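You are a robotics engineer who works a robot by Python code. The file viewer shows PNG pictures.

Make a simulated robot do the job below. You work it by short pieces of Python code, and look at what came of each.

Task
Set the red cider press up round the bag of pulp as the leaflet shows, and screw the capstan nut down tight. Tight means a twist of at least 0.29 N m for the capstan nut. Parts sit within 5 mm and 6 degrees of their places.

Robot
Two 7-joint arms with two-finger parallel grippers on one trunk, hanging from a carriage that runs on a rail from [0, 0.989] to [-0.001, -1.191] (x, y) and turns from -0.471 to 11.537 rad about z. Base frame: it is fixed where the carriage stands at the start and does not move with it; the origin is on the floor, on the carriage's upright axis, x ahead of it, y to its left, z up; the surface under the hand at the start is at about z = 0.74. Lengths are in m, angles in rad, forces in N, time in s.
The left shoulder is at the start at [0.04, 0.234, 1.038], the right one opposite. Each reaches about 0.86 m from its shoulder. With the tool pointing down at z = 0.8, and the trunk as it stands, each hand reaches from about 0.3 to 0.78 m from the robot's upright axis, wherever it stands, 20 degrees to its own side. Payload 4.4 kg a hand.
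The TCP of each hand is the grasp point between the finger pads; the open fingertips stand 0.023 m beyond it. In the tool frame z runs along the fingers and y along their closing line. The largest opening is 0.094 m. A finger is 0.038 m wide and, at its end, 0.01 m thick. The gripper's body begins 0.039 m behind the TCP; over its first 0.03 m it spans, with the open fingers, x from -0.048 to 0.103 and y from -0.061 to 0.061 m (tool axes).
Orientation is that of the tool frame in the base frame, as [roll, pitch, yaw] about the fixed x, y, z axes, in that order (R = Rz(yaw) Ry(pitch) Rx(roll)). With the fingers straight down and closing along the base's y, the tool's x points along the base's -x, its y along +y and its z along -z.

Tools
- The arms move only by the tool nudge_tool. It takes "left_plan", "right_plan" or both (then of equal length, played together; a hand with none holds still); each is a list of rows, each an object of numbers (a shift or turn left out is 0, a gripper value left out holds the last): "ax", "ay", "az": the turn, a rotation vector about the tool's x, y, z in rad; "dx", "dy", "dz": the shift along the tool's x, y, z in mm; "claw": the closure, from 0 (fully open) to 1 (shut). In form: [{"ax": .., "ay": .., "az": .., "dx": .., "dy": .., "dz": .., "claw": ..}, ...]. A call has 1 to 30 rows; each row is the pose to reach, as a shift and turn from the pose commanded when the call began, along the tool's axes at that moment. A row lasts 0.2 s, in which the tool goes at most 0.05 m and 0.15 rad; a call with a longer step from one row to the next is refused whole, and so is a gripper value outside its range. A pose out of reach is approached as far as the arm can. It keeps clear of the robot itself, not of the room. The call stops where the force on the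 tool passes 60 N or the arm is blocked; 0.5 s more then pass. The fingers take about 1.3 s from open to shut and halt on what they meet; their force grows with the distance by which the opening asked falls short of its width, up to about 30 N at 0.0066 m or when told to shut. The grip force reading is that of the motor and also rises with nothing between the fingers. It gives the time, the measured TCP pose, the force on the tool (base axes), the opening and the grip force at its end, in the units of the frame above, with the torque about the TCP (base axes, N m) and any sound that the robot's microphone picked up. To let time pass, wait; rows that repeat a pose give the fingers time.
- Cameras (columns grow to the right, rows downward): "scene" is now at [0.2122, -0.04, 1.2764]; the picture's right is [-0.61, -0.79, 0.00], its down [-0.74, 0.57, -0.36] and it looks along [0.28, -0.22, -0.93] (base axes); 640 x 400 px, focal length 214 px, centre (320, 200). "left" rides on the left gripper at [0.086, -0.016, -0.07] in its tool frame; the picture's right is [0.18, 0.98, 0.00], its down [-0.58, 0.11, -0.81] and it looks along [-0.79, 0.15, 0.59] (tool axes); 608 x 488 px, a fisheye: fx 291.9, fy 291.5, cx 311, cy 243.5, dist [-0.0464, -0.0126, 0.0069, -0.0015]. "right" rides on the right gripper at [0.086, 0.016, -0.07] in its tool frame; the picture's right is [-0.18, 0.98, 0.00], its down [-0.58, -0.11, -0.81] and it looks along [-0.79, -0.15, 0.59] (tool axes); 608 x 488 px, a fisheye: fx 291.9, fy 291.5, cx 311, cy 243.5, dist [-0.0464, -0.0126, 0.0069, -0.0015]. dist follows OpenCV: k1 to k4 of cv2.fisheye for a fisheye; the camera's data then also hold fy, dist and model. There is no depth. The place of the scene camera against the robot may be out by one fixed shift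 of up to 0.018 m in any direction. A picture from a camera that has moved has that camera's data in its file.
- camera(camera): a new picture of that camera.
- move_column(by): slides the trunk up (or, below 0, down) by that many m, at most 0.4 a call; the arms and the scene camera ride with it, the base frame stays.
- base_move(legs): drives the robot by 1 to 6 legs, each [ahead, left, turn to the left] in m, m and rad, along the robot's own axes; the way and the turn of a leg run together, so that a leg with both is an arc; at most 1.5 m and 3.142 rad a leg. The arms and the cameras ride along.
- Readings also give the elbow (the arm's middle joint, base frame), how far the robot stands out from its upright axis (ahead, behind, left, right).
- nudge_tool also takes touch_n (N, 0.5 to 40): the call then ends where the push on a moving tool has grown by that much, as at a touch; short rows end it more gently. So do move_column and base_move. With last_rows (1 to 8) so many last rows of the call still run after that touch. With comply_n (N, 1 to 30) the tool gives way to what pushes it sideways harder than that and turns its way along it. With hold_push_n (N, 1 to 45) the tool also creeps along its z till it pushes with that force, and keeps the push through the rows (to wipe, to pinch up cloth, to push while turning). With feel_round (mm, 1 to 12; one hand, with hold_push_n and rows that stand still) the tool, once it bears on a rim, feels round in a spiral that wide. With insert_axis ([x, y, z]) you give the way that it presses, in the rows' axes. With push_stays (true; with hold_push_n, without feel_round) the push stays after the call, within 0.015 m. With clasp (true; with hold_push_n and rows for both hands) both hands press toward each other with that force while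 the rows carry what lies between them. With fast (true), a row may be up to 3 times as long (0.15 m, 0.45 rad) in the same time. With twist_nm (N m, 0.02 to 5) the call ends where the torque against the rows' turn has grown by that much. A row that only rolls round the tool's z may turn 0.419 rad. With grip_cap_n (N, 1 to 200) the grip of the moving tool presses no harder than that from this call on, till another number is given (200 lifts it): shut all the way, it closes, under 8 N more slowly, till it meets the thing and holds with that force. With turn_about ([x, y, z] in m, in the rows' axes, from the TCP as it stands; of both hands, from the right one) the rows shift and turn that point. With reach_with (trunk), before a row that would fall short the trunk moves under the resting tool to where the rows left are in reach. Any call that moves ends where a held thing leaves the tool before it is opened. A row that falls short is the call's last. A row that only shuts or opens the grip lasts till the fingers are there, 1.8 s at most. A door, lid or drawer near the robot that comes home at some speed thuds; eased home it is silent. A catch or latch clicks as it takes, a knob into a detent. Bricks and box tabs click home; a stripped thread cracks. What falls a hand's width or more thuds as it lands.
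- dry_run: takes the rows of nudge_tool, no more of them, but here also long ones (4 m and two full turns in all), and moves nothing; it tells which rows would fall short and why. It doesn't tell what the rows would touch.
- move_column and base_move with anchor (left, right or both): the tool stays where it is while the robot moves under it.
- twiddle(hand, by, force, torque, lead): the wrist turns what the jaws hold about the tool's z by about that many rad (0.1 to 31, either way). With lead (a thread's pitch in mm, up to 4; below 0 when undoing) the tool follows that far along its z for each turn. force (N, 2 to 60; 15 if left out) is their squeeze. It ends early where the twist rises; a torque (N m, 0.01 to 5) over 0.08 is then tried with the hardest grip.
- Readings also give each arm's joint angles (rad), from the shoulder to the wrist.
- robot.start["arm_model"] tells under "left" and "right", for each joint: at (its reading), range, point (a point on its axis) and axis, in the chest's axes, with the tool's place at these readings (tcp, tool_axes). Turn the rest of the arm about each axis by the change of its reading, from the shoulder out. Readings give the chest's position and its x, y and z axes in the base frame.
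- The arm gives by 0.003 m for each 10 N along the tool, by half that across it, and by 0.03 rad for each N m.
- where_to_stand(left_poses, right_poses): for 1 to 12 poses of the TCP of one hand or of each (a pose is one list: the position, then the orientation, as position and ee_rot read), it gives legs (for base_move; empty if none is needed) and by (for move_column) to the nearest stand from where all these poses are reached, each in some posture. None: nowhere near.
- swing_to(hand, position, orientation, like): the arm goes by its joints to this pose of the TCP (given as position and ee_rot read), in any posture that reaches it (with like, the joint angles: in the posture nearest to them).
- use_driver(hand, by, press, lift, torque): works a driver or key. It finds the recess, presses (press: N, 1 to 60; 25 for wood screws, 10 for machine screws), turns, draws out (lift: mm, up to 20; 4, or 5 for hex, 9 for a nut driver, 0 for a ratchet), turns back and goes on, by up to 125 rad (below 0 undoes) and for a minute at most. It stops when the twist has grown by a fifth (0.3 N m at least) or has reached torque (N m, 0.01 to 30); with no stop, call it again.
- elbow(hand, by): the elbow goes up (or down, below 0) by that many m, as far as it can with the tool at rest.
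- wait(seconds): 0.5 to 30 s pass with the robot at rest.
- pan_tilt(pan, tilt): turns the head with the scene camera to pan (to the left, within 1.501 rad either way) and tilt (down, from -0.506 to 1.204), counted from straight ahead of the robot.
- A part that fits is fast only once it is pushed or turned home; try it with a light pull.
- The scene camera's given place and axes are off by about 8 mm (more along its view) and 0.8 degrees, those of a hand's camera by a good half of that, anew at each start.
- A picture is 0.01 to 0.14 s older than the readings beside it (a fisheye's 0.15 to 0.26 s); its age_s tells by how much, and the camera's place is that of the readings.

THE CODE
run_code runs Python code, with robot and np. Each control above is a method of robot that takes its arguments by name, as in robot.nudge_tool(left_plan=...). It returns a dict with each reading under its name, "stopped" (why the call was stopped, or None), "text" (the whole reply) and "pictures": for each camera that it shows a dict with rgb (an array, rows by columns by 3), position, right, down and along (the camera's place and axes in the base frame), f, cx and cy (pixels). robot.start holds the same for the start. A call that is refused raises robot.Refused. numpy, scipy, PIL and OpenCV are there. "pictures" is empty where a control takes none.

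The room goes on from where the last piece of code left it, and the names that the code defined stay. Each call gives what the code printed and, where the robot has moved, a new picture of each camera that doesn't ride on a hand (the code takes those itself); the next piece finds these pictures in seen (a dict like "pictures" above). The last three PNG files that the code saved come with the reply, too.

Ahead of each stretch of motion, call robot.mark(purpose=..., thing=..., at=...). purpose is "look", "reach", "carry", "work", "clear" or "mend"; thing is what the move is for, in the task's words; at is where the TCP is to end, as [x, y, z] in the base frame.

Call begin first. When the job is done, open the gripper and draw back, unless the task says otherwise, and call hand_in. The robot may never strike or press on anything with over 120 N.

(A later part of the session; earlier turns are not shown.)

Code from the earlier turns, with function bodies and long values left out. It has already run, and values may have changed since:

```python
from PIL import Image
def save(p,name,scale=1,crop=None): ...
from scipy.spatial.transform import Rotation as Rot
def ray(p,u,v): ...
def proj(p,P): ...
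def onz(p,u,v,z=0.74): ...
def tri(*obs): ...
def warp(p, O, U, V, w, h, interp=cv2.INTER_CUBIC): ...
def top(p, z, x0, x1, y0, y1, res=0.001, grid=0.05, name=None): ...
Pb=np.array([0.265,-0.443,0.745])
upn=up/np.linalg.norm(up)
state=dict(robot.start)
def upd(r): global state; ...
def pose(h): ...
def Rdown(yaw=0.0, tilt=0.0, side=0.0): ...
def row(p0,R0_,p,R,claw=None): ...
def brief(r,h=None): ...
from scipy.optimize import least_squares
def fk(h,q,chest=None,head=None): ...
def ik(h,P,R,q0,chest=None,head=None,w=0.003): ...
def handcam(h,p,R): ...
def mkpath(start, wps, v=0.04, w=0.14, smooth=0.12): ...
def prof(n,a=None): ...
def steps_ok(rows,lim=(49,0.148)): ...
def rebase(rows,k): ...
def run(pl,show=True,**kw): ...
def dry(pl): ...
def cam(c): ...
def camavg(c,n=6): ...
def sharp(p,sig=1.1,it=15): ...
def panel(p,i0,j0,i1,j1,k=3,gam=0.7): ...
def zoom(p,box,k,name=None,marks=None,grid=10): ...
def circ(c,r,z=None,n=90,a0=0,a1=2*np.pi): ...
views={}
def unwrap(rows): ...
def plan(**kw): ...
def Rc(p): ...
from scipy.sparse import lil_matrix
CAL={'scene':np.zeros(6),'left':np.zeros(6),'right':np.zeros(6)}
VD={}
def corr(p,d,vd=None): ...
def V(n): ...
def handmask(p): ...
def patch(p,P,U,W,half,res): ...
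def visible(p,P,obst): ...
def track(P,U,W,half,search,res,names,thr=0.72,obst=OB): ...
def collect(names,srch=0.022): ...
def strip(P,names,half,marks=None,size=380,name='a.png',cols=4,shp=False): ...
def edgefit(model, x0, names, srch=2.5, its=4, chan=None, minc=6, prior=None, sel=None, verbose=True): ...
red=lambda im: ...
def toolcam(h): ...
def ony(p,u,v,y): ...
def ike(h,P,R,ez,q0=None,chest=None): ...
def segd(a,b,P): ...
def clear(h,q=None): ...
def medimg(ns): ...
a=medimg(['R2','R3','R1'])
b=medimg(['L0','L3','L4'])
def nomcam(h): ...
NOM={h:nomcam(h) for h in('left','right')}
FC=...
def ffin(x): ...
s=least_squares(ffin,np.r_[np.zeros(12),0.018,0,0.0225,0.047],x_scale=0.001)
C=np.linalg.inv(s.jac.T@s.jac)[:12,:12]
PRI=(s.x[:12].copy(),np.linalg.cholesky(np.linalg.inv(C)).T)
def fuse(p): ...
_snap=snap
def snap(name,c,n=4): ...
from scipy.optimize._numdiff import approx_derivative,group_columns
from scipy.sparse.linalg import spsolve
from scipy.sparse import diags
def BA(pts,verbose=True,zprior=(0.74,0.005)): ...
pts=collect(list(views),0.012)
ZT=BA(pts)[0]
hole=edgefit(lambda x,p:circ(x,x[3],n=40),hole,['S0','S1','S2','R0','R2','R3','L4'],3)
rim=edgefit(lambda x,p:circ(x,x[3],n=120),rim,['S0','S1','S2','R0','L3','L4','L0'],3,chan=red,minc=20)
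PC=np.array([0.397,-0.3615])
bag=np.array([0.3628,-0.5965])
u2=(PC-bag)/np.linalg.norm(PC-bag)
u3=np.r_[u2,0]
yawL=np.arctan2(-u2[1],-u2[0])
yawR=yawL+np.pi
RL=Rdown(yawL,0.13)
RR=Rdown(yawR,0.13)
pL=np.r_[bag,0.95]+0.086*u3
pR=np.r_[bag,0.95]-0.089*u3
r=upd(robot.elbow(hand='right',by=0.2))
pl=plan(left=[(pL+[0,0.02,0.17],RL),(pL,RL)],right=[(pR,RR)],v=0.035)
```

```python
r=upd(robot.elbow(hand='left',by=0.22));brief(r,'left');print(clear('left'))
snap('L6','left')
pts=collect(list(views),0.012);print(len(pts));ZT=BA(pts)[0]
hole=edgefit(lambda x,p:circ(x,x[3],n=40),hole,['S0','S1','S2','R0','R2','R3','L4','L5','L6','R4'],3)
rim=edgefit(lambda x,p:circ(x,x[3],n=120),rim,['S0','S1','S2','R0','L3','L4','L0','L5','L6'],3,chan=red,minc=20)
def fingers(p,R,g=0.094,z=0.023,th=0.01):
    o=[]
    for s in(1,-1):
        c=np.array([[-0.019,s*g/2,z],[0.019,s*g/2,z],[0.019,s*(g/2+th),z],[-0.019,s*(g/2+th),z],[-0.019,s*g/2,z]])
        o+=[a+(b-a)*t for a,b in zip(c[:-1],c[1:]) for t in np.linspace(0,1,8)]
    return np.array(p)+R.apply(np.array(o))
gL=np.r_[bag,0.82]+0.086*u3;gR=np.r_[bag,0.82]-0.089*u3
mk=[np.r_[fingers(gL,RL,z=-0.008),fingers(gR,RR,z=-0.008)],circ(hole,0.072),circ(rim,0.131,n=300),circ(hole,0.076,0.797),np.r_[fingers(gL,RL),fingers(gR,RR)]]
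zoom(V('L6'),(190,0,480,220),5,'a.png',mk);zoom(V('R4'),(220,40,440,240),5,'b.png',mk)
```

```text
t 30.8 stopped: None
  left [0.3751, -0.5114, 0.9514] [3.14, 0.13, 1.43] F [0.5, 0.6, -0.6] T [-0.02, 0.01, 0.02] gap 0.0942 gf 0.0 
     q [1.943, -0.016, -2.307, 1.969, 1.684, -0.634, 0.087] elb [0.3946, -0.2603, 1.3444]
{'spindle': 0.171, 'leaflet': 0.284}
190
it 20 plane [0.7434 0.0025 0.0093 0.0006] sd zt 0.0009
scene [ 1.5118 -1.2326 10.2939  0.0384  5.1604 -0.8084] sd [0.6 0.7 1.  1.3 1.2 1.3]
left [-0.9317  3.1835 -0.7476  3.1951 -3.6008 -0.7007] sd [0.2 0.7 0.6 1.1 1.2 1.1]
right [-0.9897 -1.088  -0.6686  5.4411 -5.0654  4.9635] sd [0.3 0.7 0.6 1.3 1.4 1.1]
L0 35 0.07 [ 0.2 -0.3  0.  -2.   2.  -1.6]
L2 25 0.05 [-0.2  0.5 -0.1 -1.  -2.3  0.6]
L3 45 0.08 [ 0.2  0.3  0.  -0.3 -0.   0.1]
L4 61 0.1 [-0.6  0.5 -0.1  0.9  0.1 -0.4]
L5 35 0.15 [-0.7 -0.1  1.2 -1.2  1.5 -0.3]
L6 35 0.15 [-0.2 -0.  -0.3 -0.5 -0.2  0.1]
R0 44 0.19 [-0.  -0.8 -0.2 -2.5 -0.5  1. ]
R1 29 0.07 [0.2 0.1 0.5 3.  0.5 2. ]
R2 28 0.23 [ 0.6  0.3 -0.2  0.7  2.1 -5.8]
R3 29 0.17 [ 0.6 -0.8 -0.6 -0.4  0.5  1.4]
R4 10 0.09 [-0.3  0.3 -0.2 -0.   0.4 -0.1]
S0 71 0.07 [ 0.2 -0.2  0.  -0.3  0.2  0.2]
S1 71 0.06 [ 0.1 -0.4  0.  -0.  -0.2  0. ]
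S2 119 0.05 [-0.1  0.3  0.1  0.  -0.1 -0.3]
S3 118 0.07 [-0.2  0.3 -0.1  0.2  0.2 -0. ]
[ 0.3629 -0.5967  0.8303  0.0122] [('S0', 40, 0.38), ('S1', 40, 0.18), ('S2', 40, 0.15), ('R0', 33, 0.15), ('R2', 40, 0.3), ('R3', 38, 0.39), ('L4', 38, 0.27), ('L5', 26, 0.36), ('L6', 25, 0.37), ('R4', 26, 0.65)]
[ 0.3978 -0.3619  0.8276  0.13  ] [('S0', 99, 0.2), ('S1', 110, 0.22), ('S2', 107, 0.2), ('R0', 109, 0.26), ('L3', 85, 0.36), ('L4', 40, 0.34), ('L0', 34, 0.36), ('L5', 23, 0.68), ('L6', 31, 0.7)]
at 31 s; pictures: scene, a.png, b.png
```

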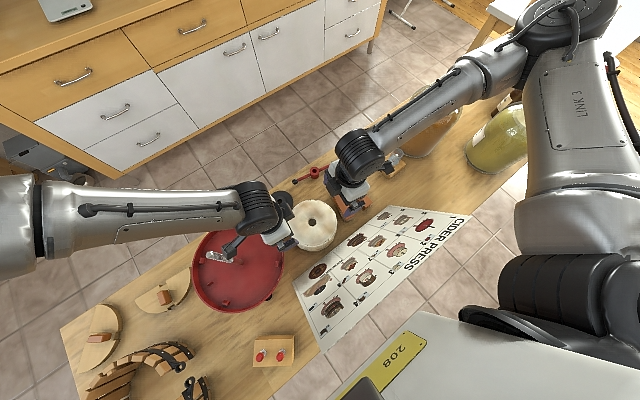

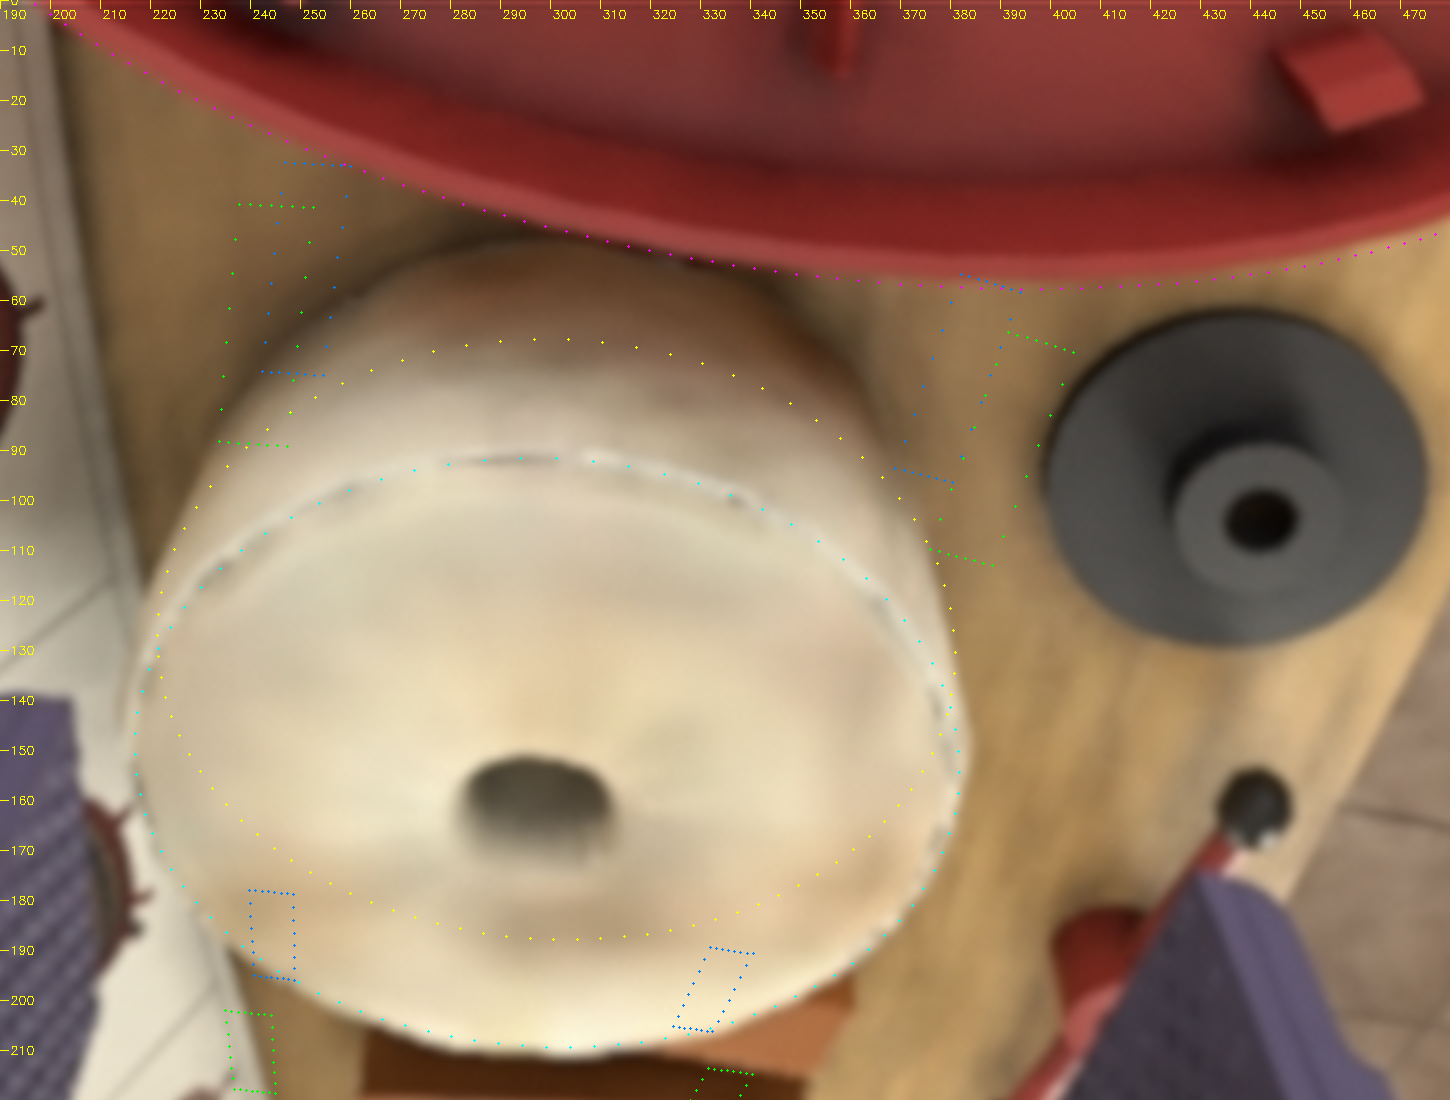

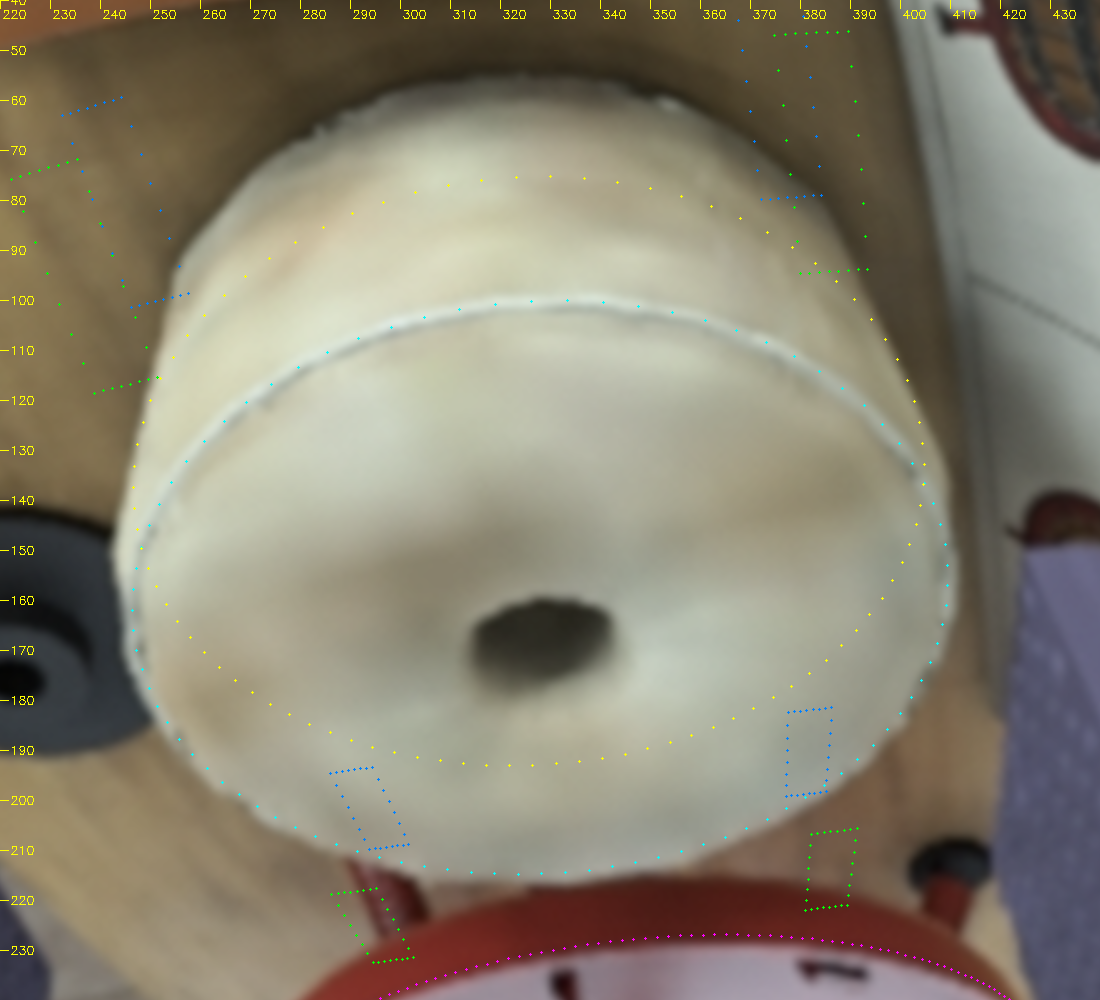

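```python
PC=np.array([0.3974,-0.3618])
robot.mark(purpose='reach',thing='bag of pulp',at=list(gR))
up_=lambda p,dz:np.array(p)+[0,0,dz]
r=run(plan(left=[(up_(gL,0.047),RL)],right=[(up_(gR,0.047),RR)],v=0.025));c=clear('left');print(c)
if c['spindle']>0.095:
    r=run(plan(left=[(gL,RL)],right=[(gR,RR)],v=0.012),touch_n=6);print(clear('left'))
    snap('L7','left');snap('R5','right');save(views['L7'],'l.png',1.5);save(views['R5'],'r.png',1.5)
```

```text
t 32.3 stopped: None
  left [0.374, -0.5091, 0.8641] [3.141, 0.128, 1.42] F [0.2, 0.6, -0.8] T [-0.01, -0.04, 0.0] gap 0.0942 gf 0.1 
     q [1.609, 0.058, -2.241, 1.852, 1.379, -0.791, 0.133] elb [0.4157, -0.2331, 1.2254]
  right [0.349, -0.6852, 0.8642] [3.14, 0.128, -1.712] F [0.4, -0.1, -0.5] T [0.02, 0.03, -0.02] gap 0.0941 gf 0.0 
     q [1.494, 0.904, -2.203, 2.218, 1.063, -0.941, 0.031] elb [0.2871, -0.9779, 1.1947]
  >> left joints allow a turn about the tool's z of: [3.142, -2.967]
  >> right joints allow a turn about the tool's z of: [3.142, -3.142]
{'spindle': 0.098, 'leaflet': 0.24}
t 33.5 stopped: stopped in row 2 (right hand): the force on the tool changed by as much as was asked; the commanded pose now lies on the row's line, as far along as the tool got
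  left [0.3758, -0.51, 0.8576] [3.141, 0.13, 1.42] F [-0.3, 0.3, 0.6] T [0.04, 0.01, 0.01] gap 0.0942 gf 0.1 
     q [1.595, 0.056, -2.246, 1.838, 1.37, -0.789, 0.129] elb [0.418, -0.2348, 1.219]
  right [0.3494, -0.6836, 0.8576] [-3.14, 0.131, -1.714] F [-0.5, -0.2, 0.6] T [-0.01, 0.03, -0.02] gap 0.0941 gf 0.1 
     q [1.44, 0.916, -2.154, 2.206, 1.051, -0.96, 0.014] elb [0.2841, -0.9839, 1.1836]
  >> left joints allow a turn about the tool's z of: [3.142, -3.84]
  >> right joints allow a turn about the tool's z of: [3.142, -3.142]
  >> stopped in row 2 (right hand): the force on the tool changed by as much as was asked; the commanded pose now lies on the row's line, as far along as the tool got
{'spindle': 0.093, 'leaflet': 0.237}
at 33 s; pictures: scene, l.png, r.png
```

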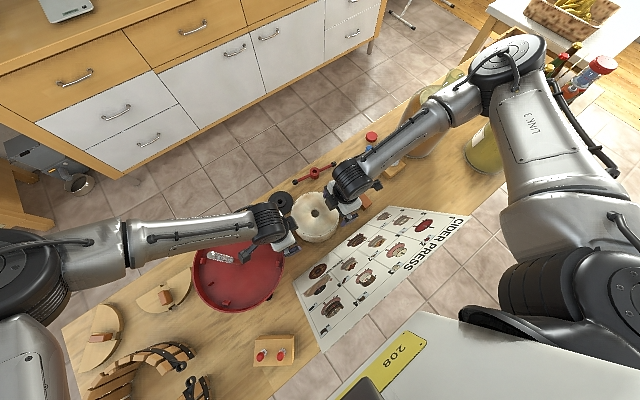

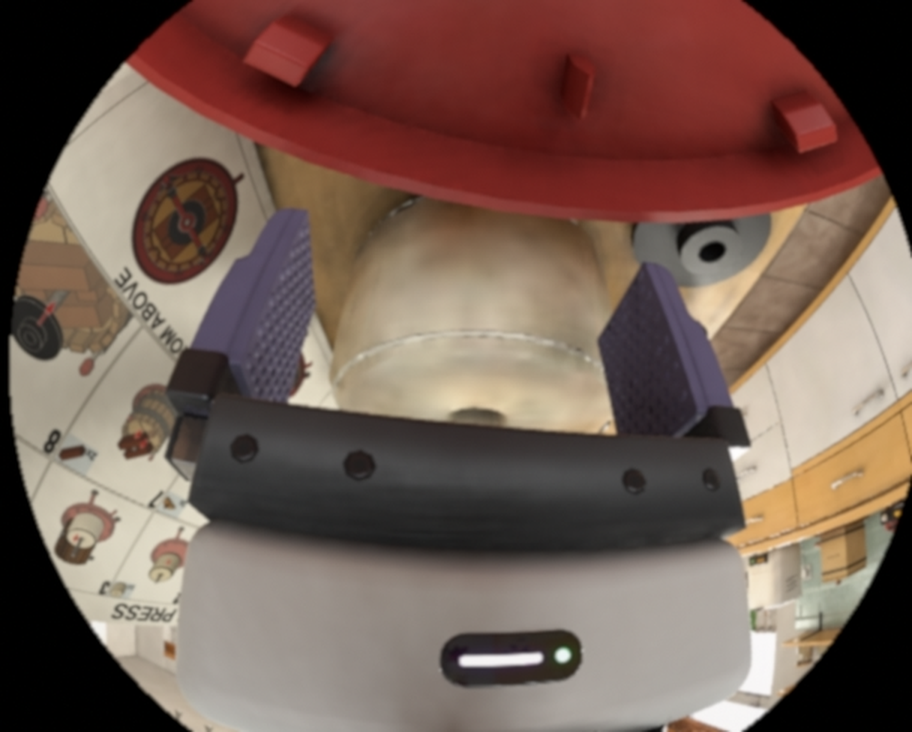

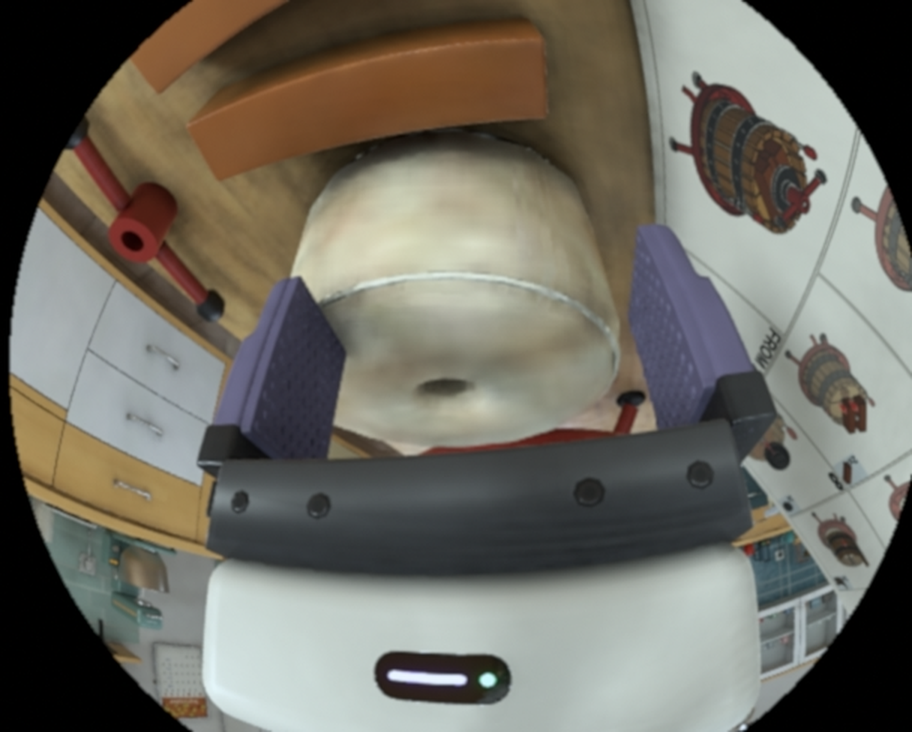

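```python
snap('S4','scene')
mk=[np.r_[fingers(*pose('left')),fingers(*pose('right'))],circ(hole,0.072),circ(hole,0.012,n=30),circ(hole,0.072,ZT+0.003)]
Image.fromarray(np.hstack([zoom(V('S3'),(265,170,365,270),8,None,mk),zoom(V('S4'),(265,170,365,270),8,None,mk)])).save('c.png')
zoom(V('L7'),(150,100,500,310),4,'a.png',mk);zoom(V('R5'),(140,60,490,320),4,'b.png',mk)
print(tri((V('S4'),315,213),(V('R5'),296,258),(V('L7'),317,277)))
```

```text
(array([ 0.3811, -0.6219,  0.8315]), [0.0013, 0.0007, 0.0006])
at 33 s; pictures: c.png, a.png, b.png
```

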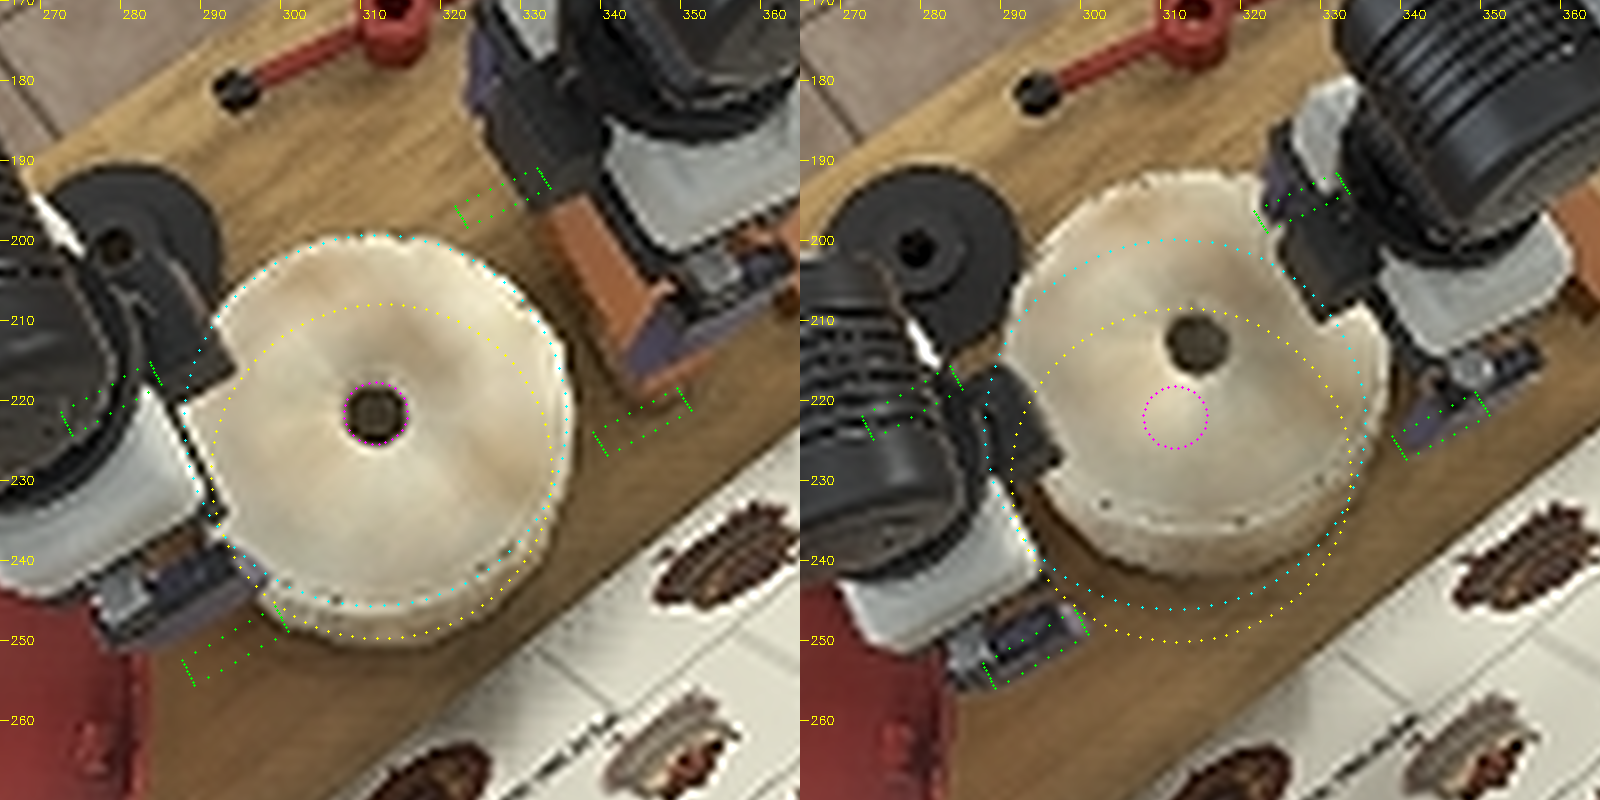

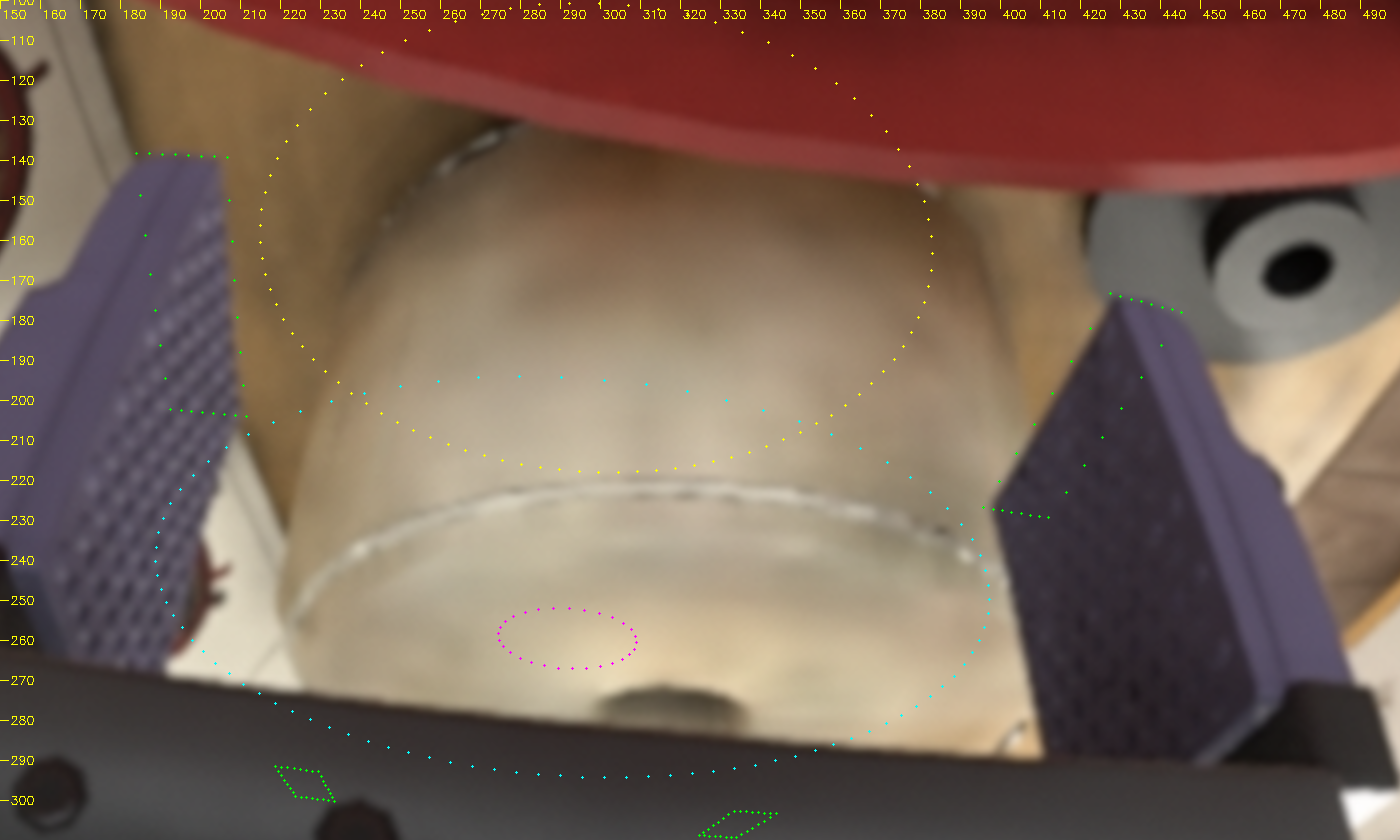

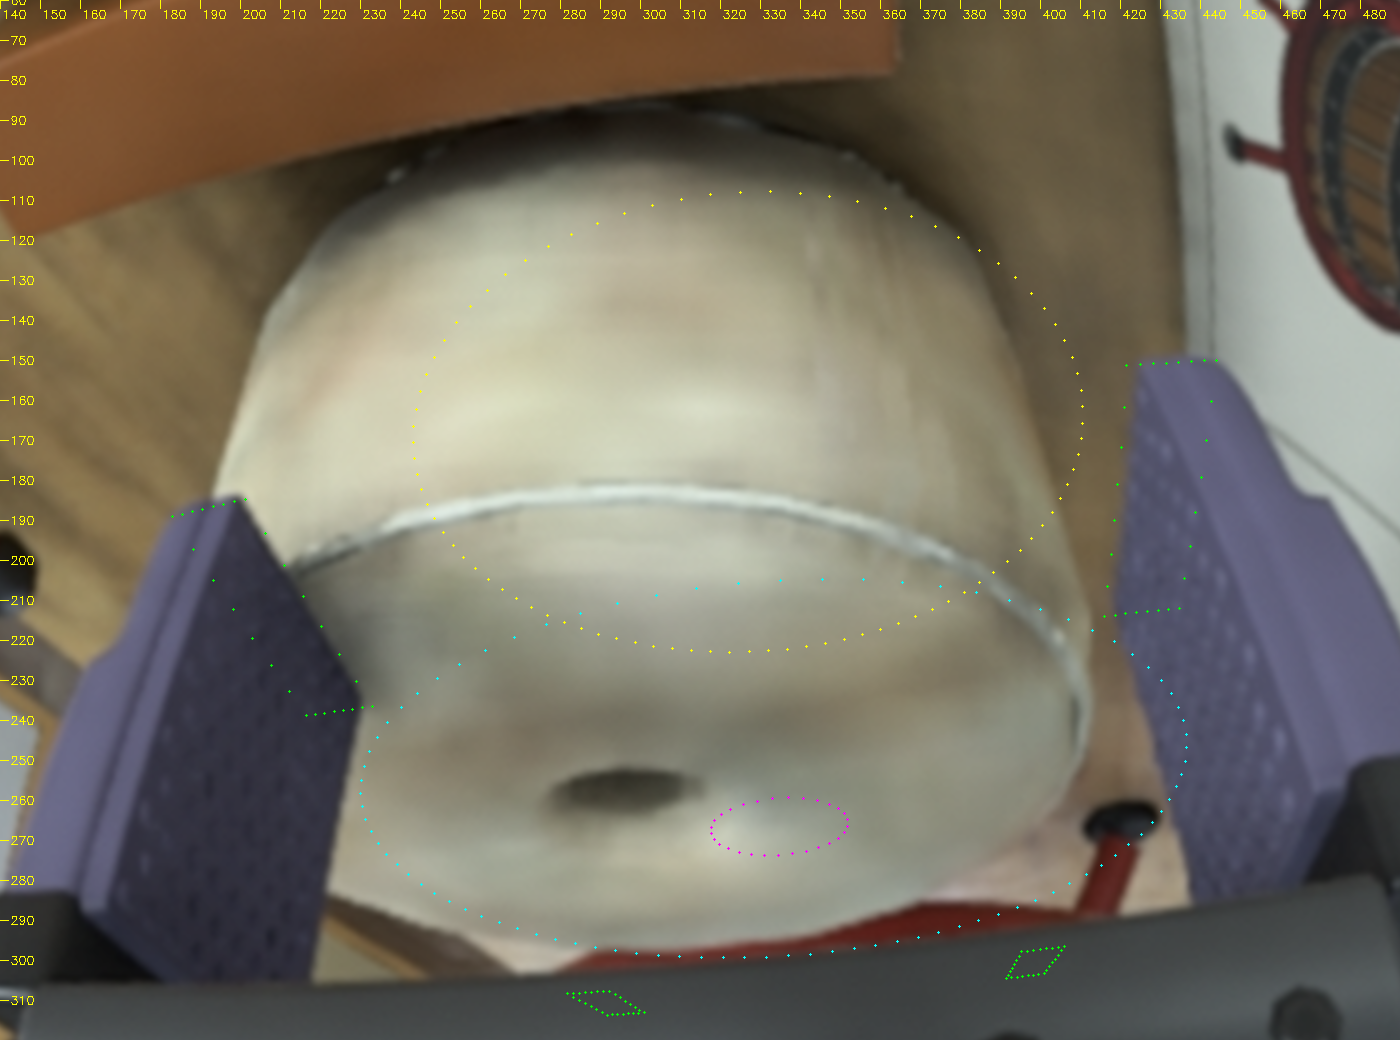

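```python
def addviews(new,ref=None,srch=0.012):
    global pts,ZT
    pts=collect(list(views),srch);ZT=BA(pts,False)[0]
    for n in new: print(n,sum(n in p[2] for p in pts),(VD.get(n,np.zeros(6))*1000).round(1))
addviews(['L7','R5','S4'])
seamR=[(215,200),(240,190.5),(270,184.5),(300,182.8),(330,185.5),(360,192.5),(385,204),(402,219),(409,238)]
seamL=[(224,253),(238,238),(262,228),(290,222.7),(320,222),(350,225.5),(375,231.5),(392,239)]
for n,s_ in(('R5',seamR),('L7',seamL)):
    def f(x):
        X=np.array([onz(V(n),u,v,0.8303) for u,v in s_]);return np.hypot(X[:,0]-x[0],X[:,1]-x[1])-0.072
    s=least_squares(f,[0.38,-0.62]);print(n,s.x,s.fun.round(4))
h2=edgefit(lambda x,p:circ([x[0],x[1],0.8303],x[2],n=40),[0.381,-0.622,0.012],['S4'],2)
b2=np.array([0.381,-0.622])
mk=[circ(b2,0.072,0.8303),circ(b2,0.012,0.8303,n=30),circ(b2,0.069,ZT+0.003)]
strip([0.38,-0.64,0.8],['S4','R5','L7'],0.13,mk,520,cols=3)
zoom(V('R5'),(70,0,390,130),5,'b.png');zoom(V('R4'),(140,0,360,70),7,'c.png')
```

```text
L7 0 [0. 0. 0. 0. 0. 0.]
R5 3 [ 0.1 -0.  -0.3 -0.3 -0.1 -0.3]
S4 114 [-0.3  0.1 -0.5  0.3 -0.4  0.1]
R5 [ 0.3819 -0.6211] [ 0.0002 -0.0001 -0.0001 -0.     -0.0001  0.0001  0.0001  0.0001 -0.0001]
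L7 [ 0.3809 -0.6204] [-0.0006  0.      0.0003  0.0005  0.0001 -0.0004 -0.0002 -0.0002]
[ 0.381  -0.6205  0.0126] [('S4', 40, 0.1)]
at 33 s; pictures: a.png, b.png, c.png
```

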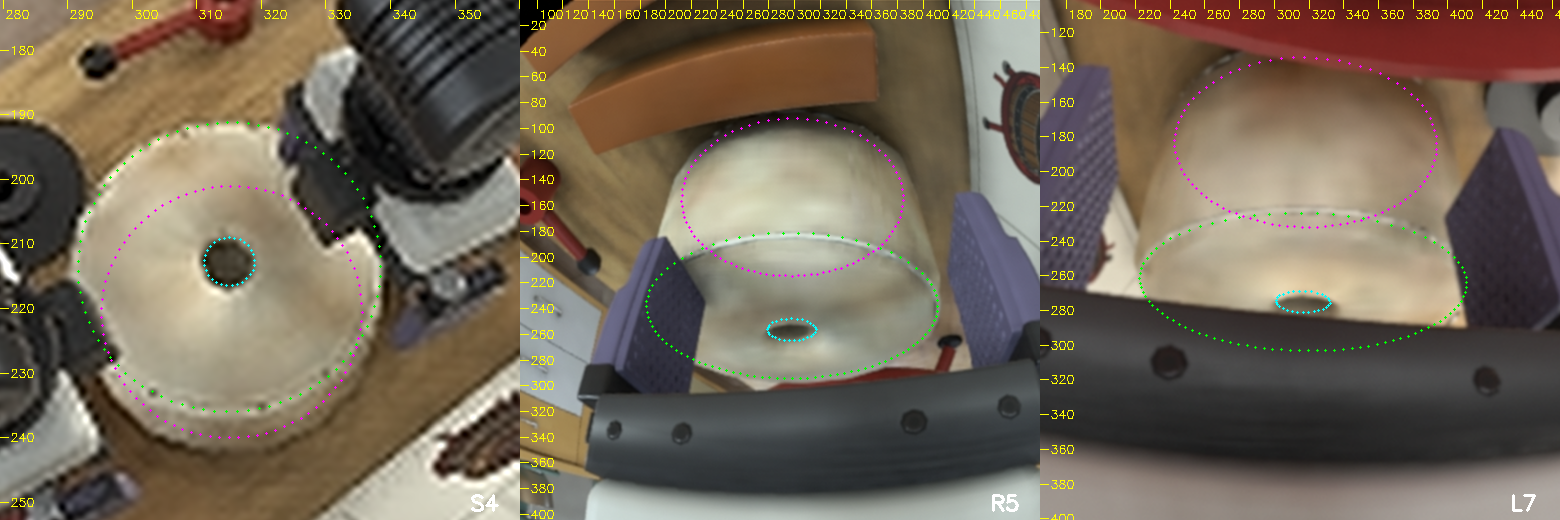

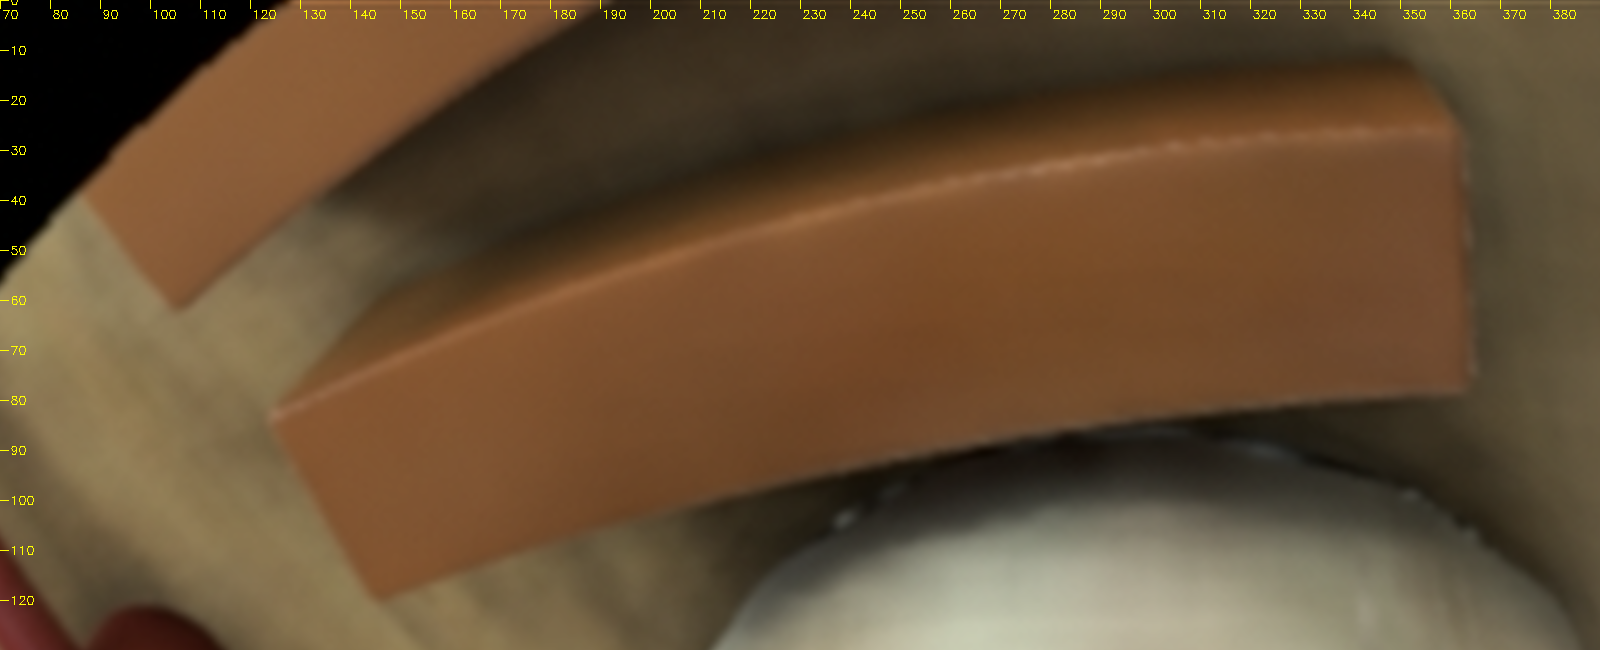

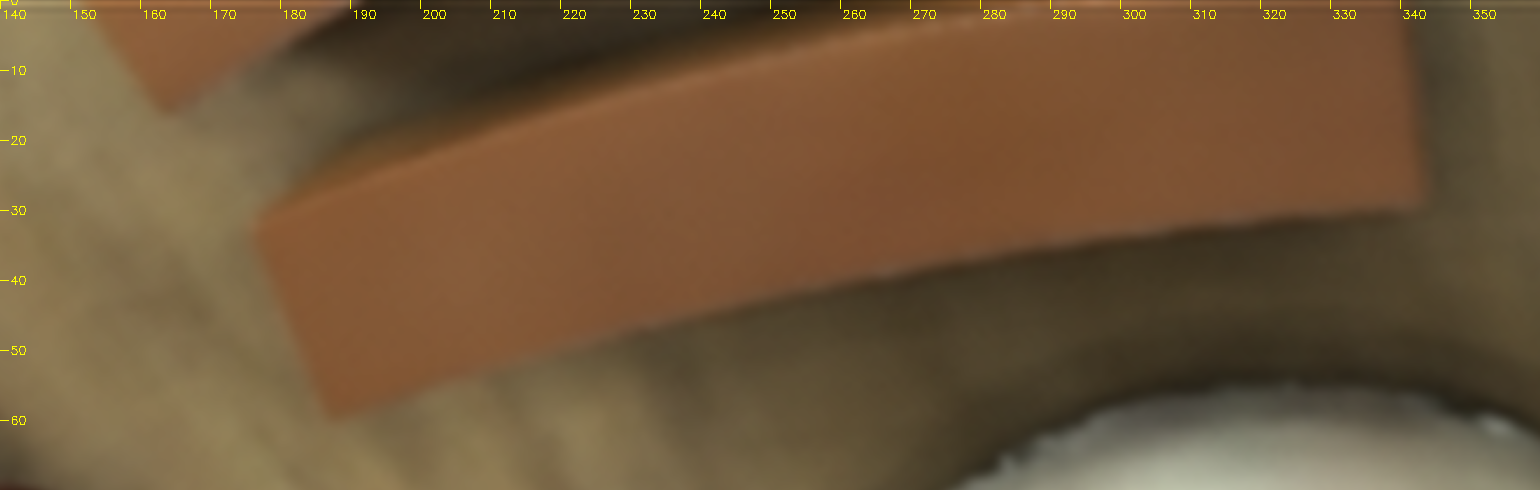

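```python
for a,b in(((145.5,120.5),(187.5,60)),((123.5,83.5),(176,32)),((363.5,78.5),(343,29.5))): print(tri((V('R5'),*a),(V('R4'),*b)))
c1=tri((V('R5'),145.5,120.5),(V('R4'),187.5,60),(V('R2'),236,71));c2=tri((V('R5'),123.5,83.5),(V('R4'),176,32),(V('R2'),215.5,59));print(c1,c2)
if c1[0][2]<0.786:
    bag=np.array([0.3813,-0.6206])
    gL=np.r_[bag,0.822]+0.089*u3;gR=np.r_[bag,0.822]-0.089*u3
    robot.mark(purpose='mend',thing='bag of pulp',at=list(gR))
    pl_,pr_=pose('left')[0],pose('right')[0]
    r=run(plan(left=[(up_(pl_,0.011),RL),(up_(gL,0.048),RL)],right=[(up_(pr_,0.011),RR),(up_(gR,0.048),RR)],v=0.012));print(clear('left'))
    snap('L8','left');snap('R6','right');snap('S5','scene')
    mk=[circ(bag,0.072,0.8303),circ(bag,0.012,0.8303,n=30)]
    strip([0.38,-0.62,0.82],['S5','R6','L8'],0.12,mk,520,cols=3)
```

```text
(array([ 0.4486, -0.7239,  0.7683]), [0.0002, 0.0002])
(array([ 0.4418, -0.7563,  0.7688]), [0.0002, 0.0002])
(array([ 0.3152, -0.6977,  0.7739]), [0.0005, 0.0005])
(array([ 0.4469, -0.7251,  0.771 ]), [0.0007, 0.0005, 0.0009]) (array([ 0.4433, -0.7558,  0.7669]), [0.0005, 0.0005, 0.0007])
t 34.9 stopped: None
  left [0.3936, -0.535, 0.8704] [3.141, 0.131, 1.428] F [-0.3, -0.5, 0.4] T [0.02, -0.01, -0.01] gap 0.0942 gf 0.0 
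     q [1.604, 0.023, -2.196, 1.759, 1.47, -0.824, 0.051] elb [0.4152, -0.2476, 1.2229]
  right [0.369, -0.7105, 0.8685] [-3.141, 0.131, -1.714] F [-0.5, 0.0, 0.0] T [0.01, 0.0, -0.01] gap 0.0941 gf 0.0 
     q [1.524, 0.967, -2.182, 2.173, 1.157, -0.935, -0.112] elb [0.2709, -0.9945, 1.199]
  >> left joints allow a turn about the tool's z of: [2.967, -2.967]
  >> right joints allow a turn about the tool's z of: [3.142, -2.967]
{'spindle': 0.115, 'leaflet': 0.26}
at 35 s; pictures: scene, a.png
```

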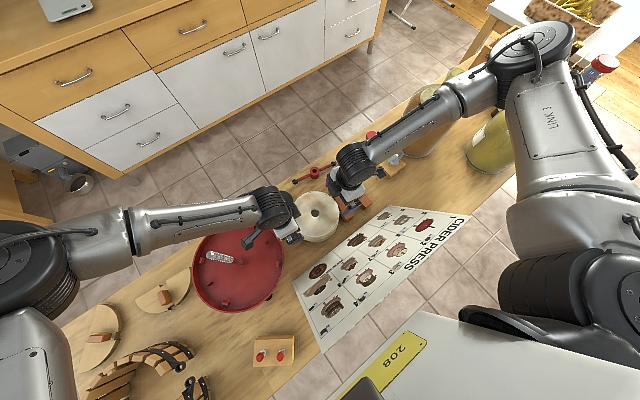

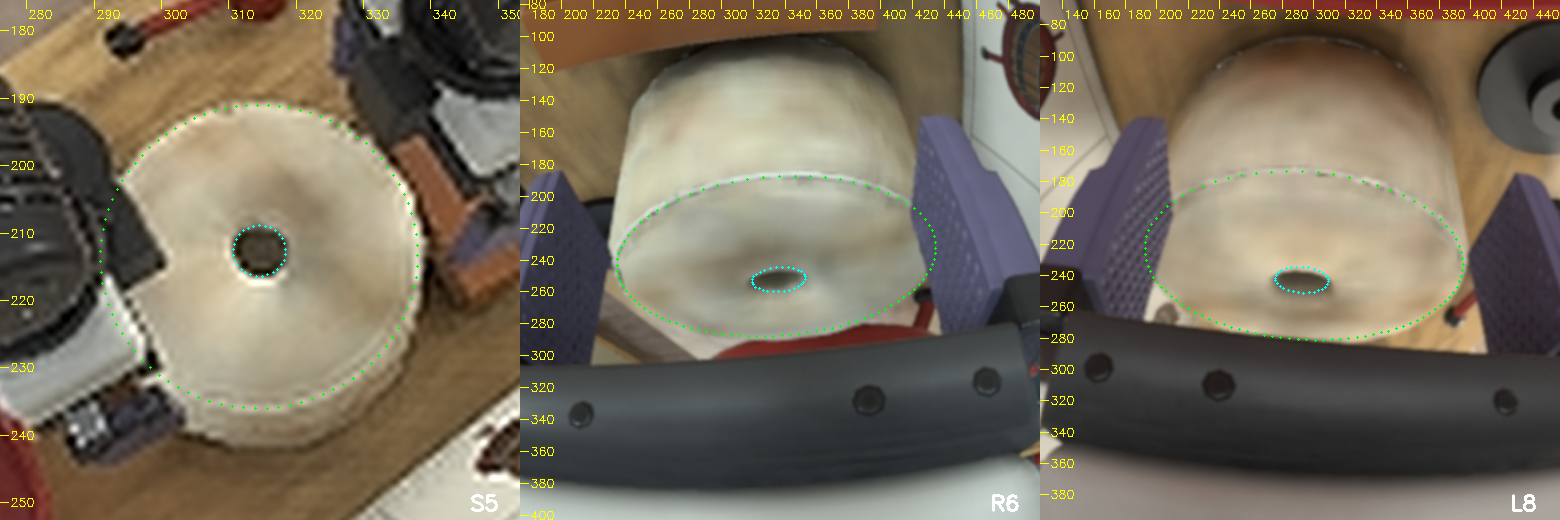

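```python
EST={}
def meas(h):
    p,R=np.array(state[h+'_position'],float),Rot.from_euler('xyz',state[h+'_ee_rot'])
    c=cam(h);Rt=Rc(c)*Rc(NOM[h]).inv();pt=c['position']-Rt.apply(NOM[h]['position'])
    return (p+pt)/2,Rot.concatenate([R,Rt]).mean()
def pose(h):
    if h not in EST: EST[h]=meas(h)
    return EST[h][0].copy(),EST[h][1]
_run=run
def run(pl,show=True,**kw):
    st={k[:-5]:pose(k[:-5]) for k in pl}
    r=_run(pl,show,**kw)
    for h,(p0,R0_) in st.items():
        m=meas(h);b=pl[h+'_plan'][-1]
        p=p0+R0_.apply(np.array([b['dx'],b['dy'],b['dz']])/1000);R=R0_*Rot.from_rotvec([b['ax'],b['ay'],b['az']])
        if r['stopped'] or set(kw)&{'hold_push_n','comply_n','turn_about'} or np.linalg.norm(p-m[0])>0.004: EST[h]=m
        else: EST[h]=(0.5*p+0.5*m[0],Rot.concatenate([R,m[1]]).mean())
    return r
def snap(name,c,n=4):
    p=camavg(c,n);p['cam']=c;p['chest']=np.array(state['chest position']);p['head']=state['robot x, y, heading'][2]
    if c!='scene': p['tcp'],p['R']=np.array(state[c+'_position'],float),Rot.from_euler('xyz',state[c+'_ee_rot']);p['gap']=state[c+'_finger_gap']
    fuse(p);VD.pop(name,None);views[name]=p;return p
gL[2]=gR[2]=0.817
robot.mark(purpose='reach',thing='bag of pulp',at=list(gR))
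r=run(plan(left=[(gL,RL)],right=[(gR,RR)],v=0.012),touch_n=6);print(clear('left'),EST)
snap('L9','left');snap('R7','right');snap('S6','scene')
strip([0.38,-0.62,0.81],['S6','R7','L9'],0.12,mk,520,cols=3)
```

```text
t 37.5 stopped: None
  left [0.3957, -0.5318, 0.8182] [3.141, 0.131, 1.428] F [0.1, -0.7, -0.6] T [-0.01, 0.03, 0.03] gap 0.0942 gf 0.0 
     q [1.464, 0.023, -2.206, 1.66, 1.37, -0.822, 0.026] elb [0.4097, -0.2442, 1.1735]
  right [0.3698, -0.7069, 0.8182] [3.141, 0.13, -1.712] F [0.2, 0.6, 0.1] T [0.01, 0.02, 0.0] gap 0.0941 gf 0.1 
     q [1.403, 0.909, -2.189, 2.068, 1.066, -0.862, -0.089] elb [0.2846, -0.979, 1.1705]
  >> left joints allow a turn about the tool's z of: [2.967, -3.84]
  >> right joints allow a turn about the tool's z of: [3.316, -3.142]
{'spindle': 0.072, 'leaflet': 0.234} {'left': (array([ 0.3948, -0.5322,  0.817 ]), Rotation.from_matrix(array([[ 0.1417,  0.9897, -0.0181],
                            [ 0.9813, -0.1428, -0.1287],
                            [-0.13  ,  0.0005, -0.9915]]))), 'right': (array([ 0.3686, -0.708 ,  0.8177]), Rotation.from_matrix(array([[-0.141 , -0.9898,  0.0184],
                            [-0.9815,  0.1422,  0.1282],
                            [-0.1295,  0.    , -0.9916]])))}
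at 38 s; pictures: scene, a.png
```

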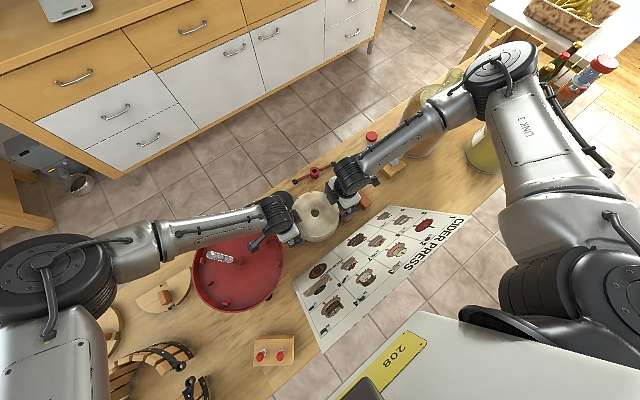

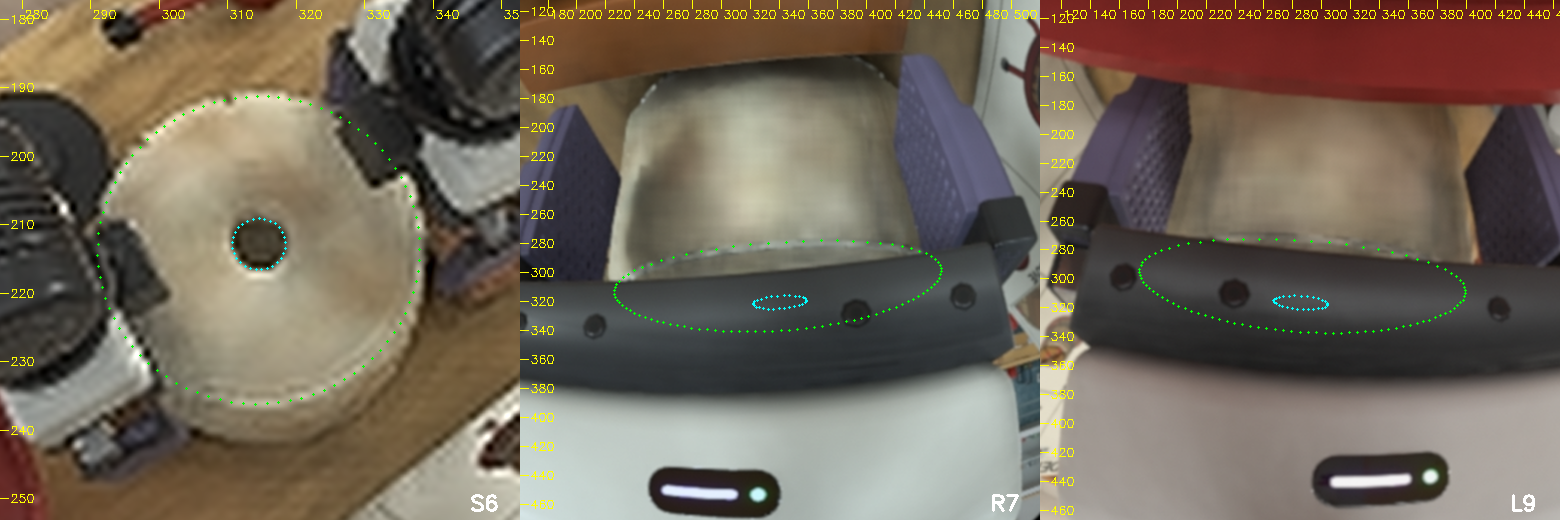

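```python
def mid_about():
    pl_,_=pose('left');pr_,Rr_=pose('right');return [float(x) for x in Rr_.inv().apply((pl_-pr_)/2)]
def still(n,**k): return [dict(dx=0.,dy=0.,dz=0.,ax=0.,ay=0.,az=0.,**k) for _ in range(n)]
robot.mark(purpose='reach',thing='bag of pulp',at=list(gR+0.007*u3))
r=run(dict(left_plan=still(5),right_plan=still(5)),hold_push_n=20,clasp=True,turn_about=mid_about())
print(r['text']);print(np.linalg.norm(pose('left')[0]-pose('right')[0]),(pose('left')[0]+pose('right')[0])/2,clear('left'))
snap('L10','left');snap('R8','right');snap('S7','scene')
strip([0.38,-0.62,0.81],['S7','R8','L10'],0.12,mk,520,cols=3)
```

```text
t 38.7 stopped: None
  left [0.3959, -0.5393, 0.817] [-3.138, 0.11, 1.402] F [1.7, 18.5, 3.4] T [0.32, 0.15, -0.9] gap 0.0942 gf 0.1 
     q [1.459, -0.002, -2.199, 1.634, 1.396, -0.846, -0.01] elb [0.4082, -0.2582, 1.1707]
  right [0.3724, -0.7016, 0.8189] [-3.141, 0.112, -1.71] F [-2.5, -19.9, 4.3] T [-0.32, 0.04, 0.24] gap 0.0941 gf 0.1 
     q [1.398, 0.881, -2.178, 2.065, 1.065, -0.89, -0.066] elb [0.2924, -0.9731, 1.1635]
  >> left joints allow a turn about the tool's z of: [2.967, -3.84]
  >> right joints allow a turn about the tool's z of: [3.316, -3.142]
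time: 38.7
left_position: [0.3959, -0.5393, 0.817]
left_ee_rot: [-3.138, 0.11, 1.402]
left_ft_force: [1.7, 18.5, 3.4]
left_mean force: [1.02, 12.24, 2.53]
left_ft_torque: [0.32, 0.15, -0.9]
left_finger_gap: 0.0942
left_grasp_force: 0.1
left_joint angles: [1.459, -0.002, -2.199, 1.634, 1.396, -0.846, -0.01]
left_elbow: [0.4082, -0.2582, 1.1707]
right_position: [0.3724, -0.7016, 0.8189]
right_ee_rot: [-3.141, 0.112, -1.71]
right_ft_force: [-2.5, -19.9, 4.3]
right_mean force: [-1.26, -12.25, 2.53]
right_ft_torque: [-0.32, 0.04, 0.24]
right_finger_gap: 0.0941
right_grasp_force: 0.1
right_joint angles: [1.398, 0.881, -2.178, 2.065, 1.065, -0.89, -0.066]
right_elbow: [0.2924, -0.9731, 1.1635]
left joints allow a turn about the tool's z of: [2.967, -3.84]
right joints allow a turn about the tool's z of: [3.316, -3.142]
trunk travel left (down, up): [-0.368, 0.402]
robot x, y, heading: [0.0006, -0.464, -0.002]
stands out: [0.479, 0.094, 0.304, 0.587]
chest position: [0.0009, -0.4647, 1.2303]
chest axes: [[1.0, -0.0023, 0.0002], [0.0023, 1.0, -0.0002], [-0.0002, 0.0002, 1.0]]
head pan, tilt: [-0.654, 1.204]
0.16182048229363974 [ 0.3836 -0.6204  0.8176] {'spindle': 0.078, 'leaflet': 0.235}
at 39 s; pictures: scene, a.png
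```

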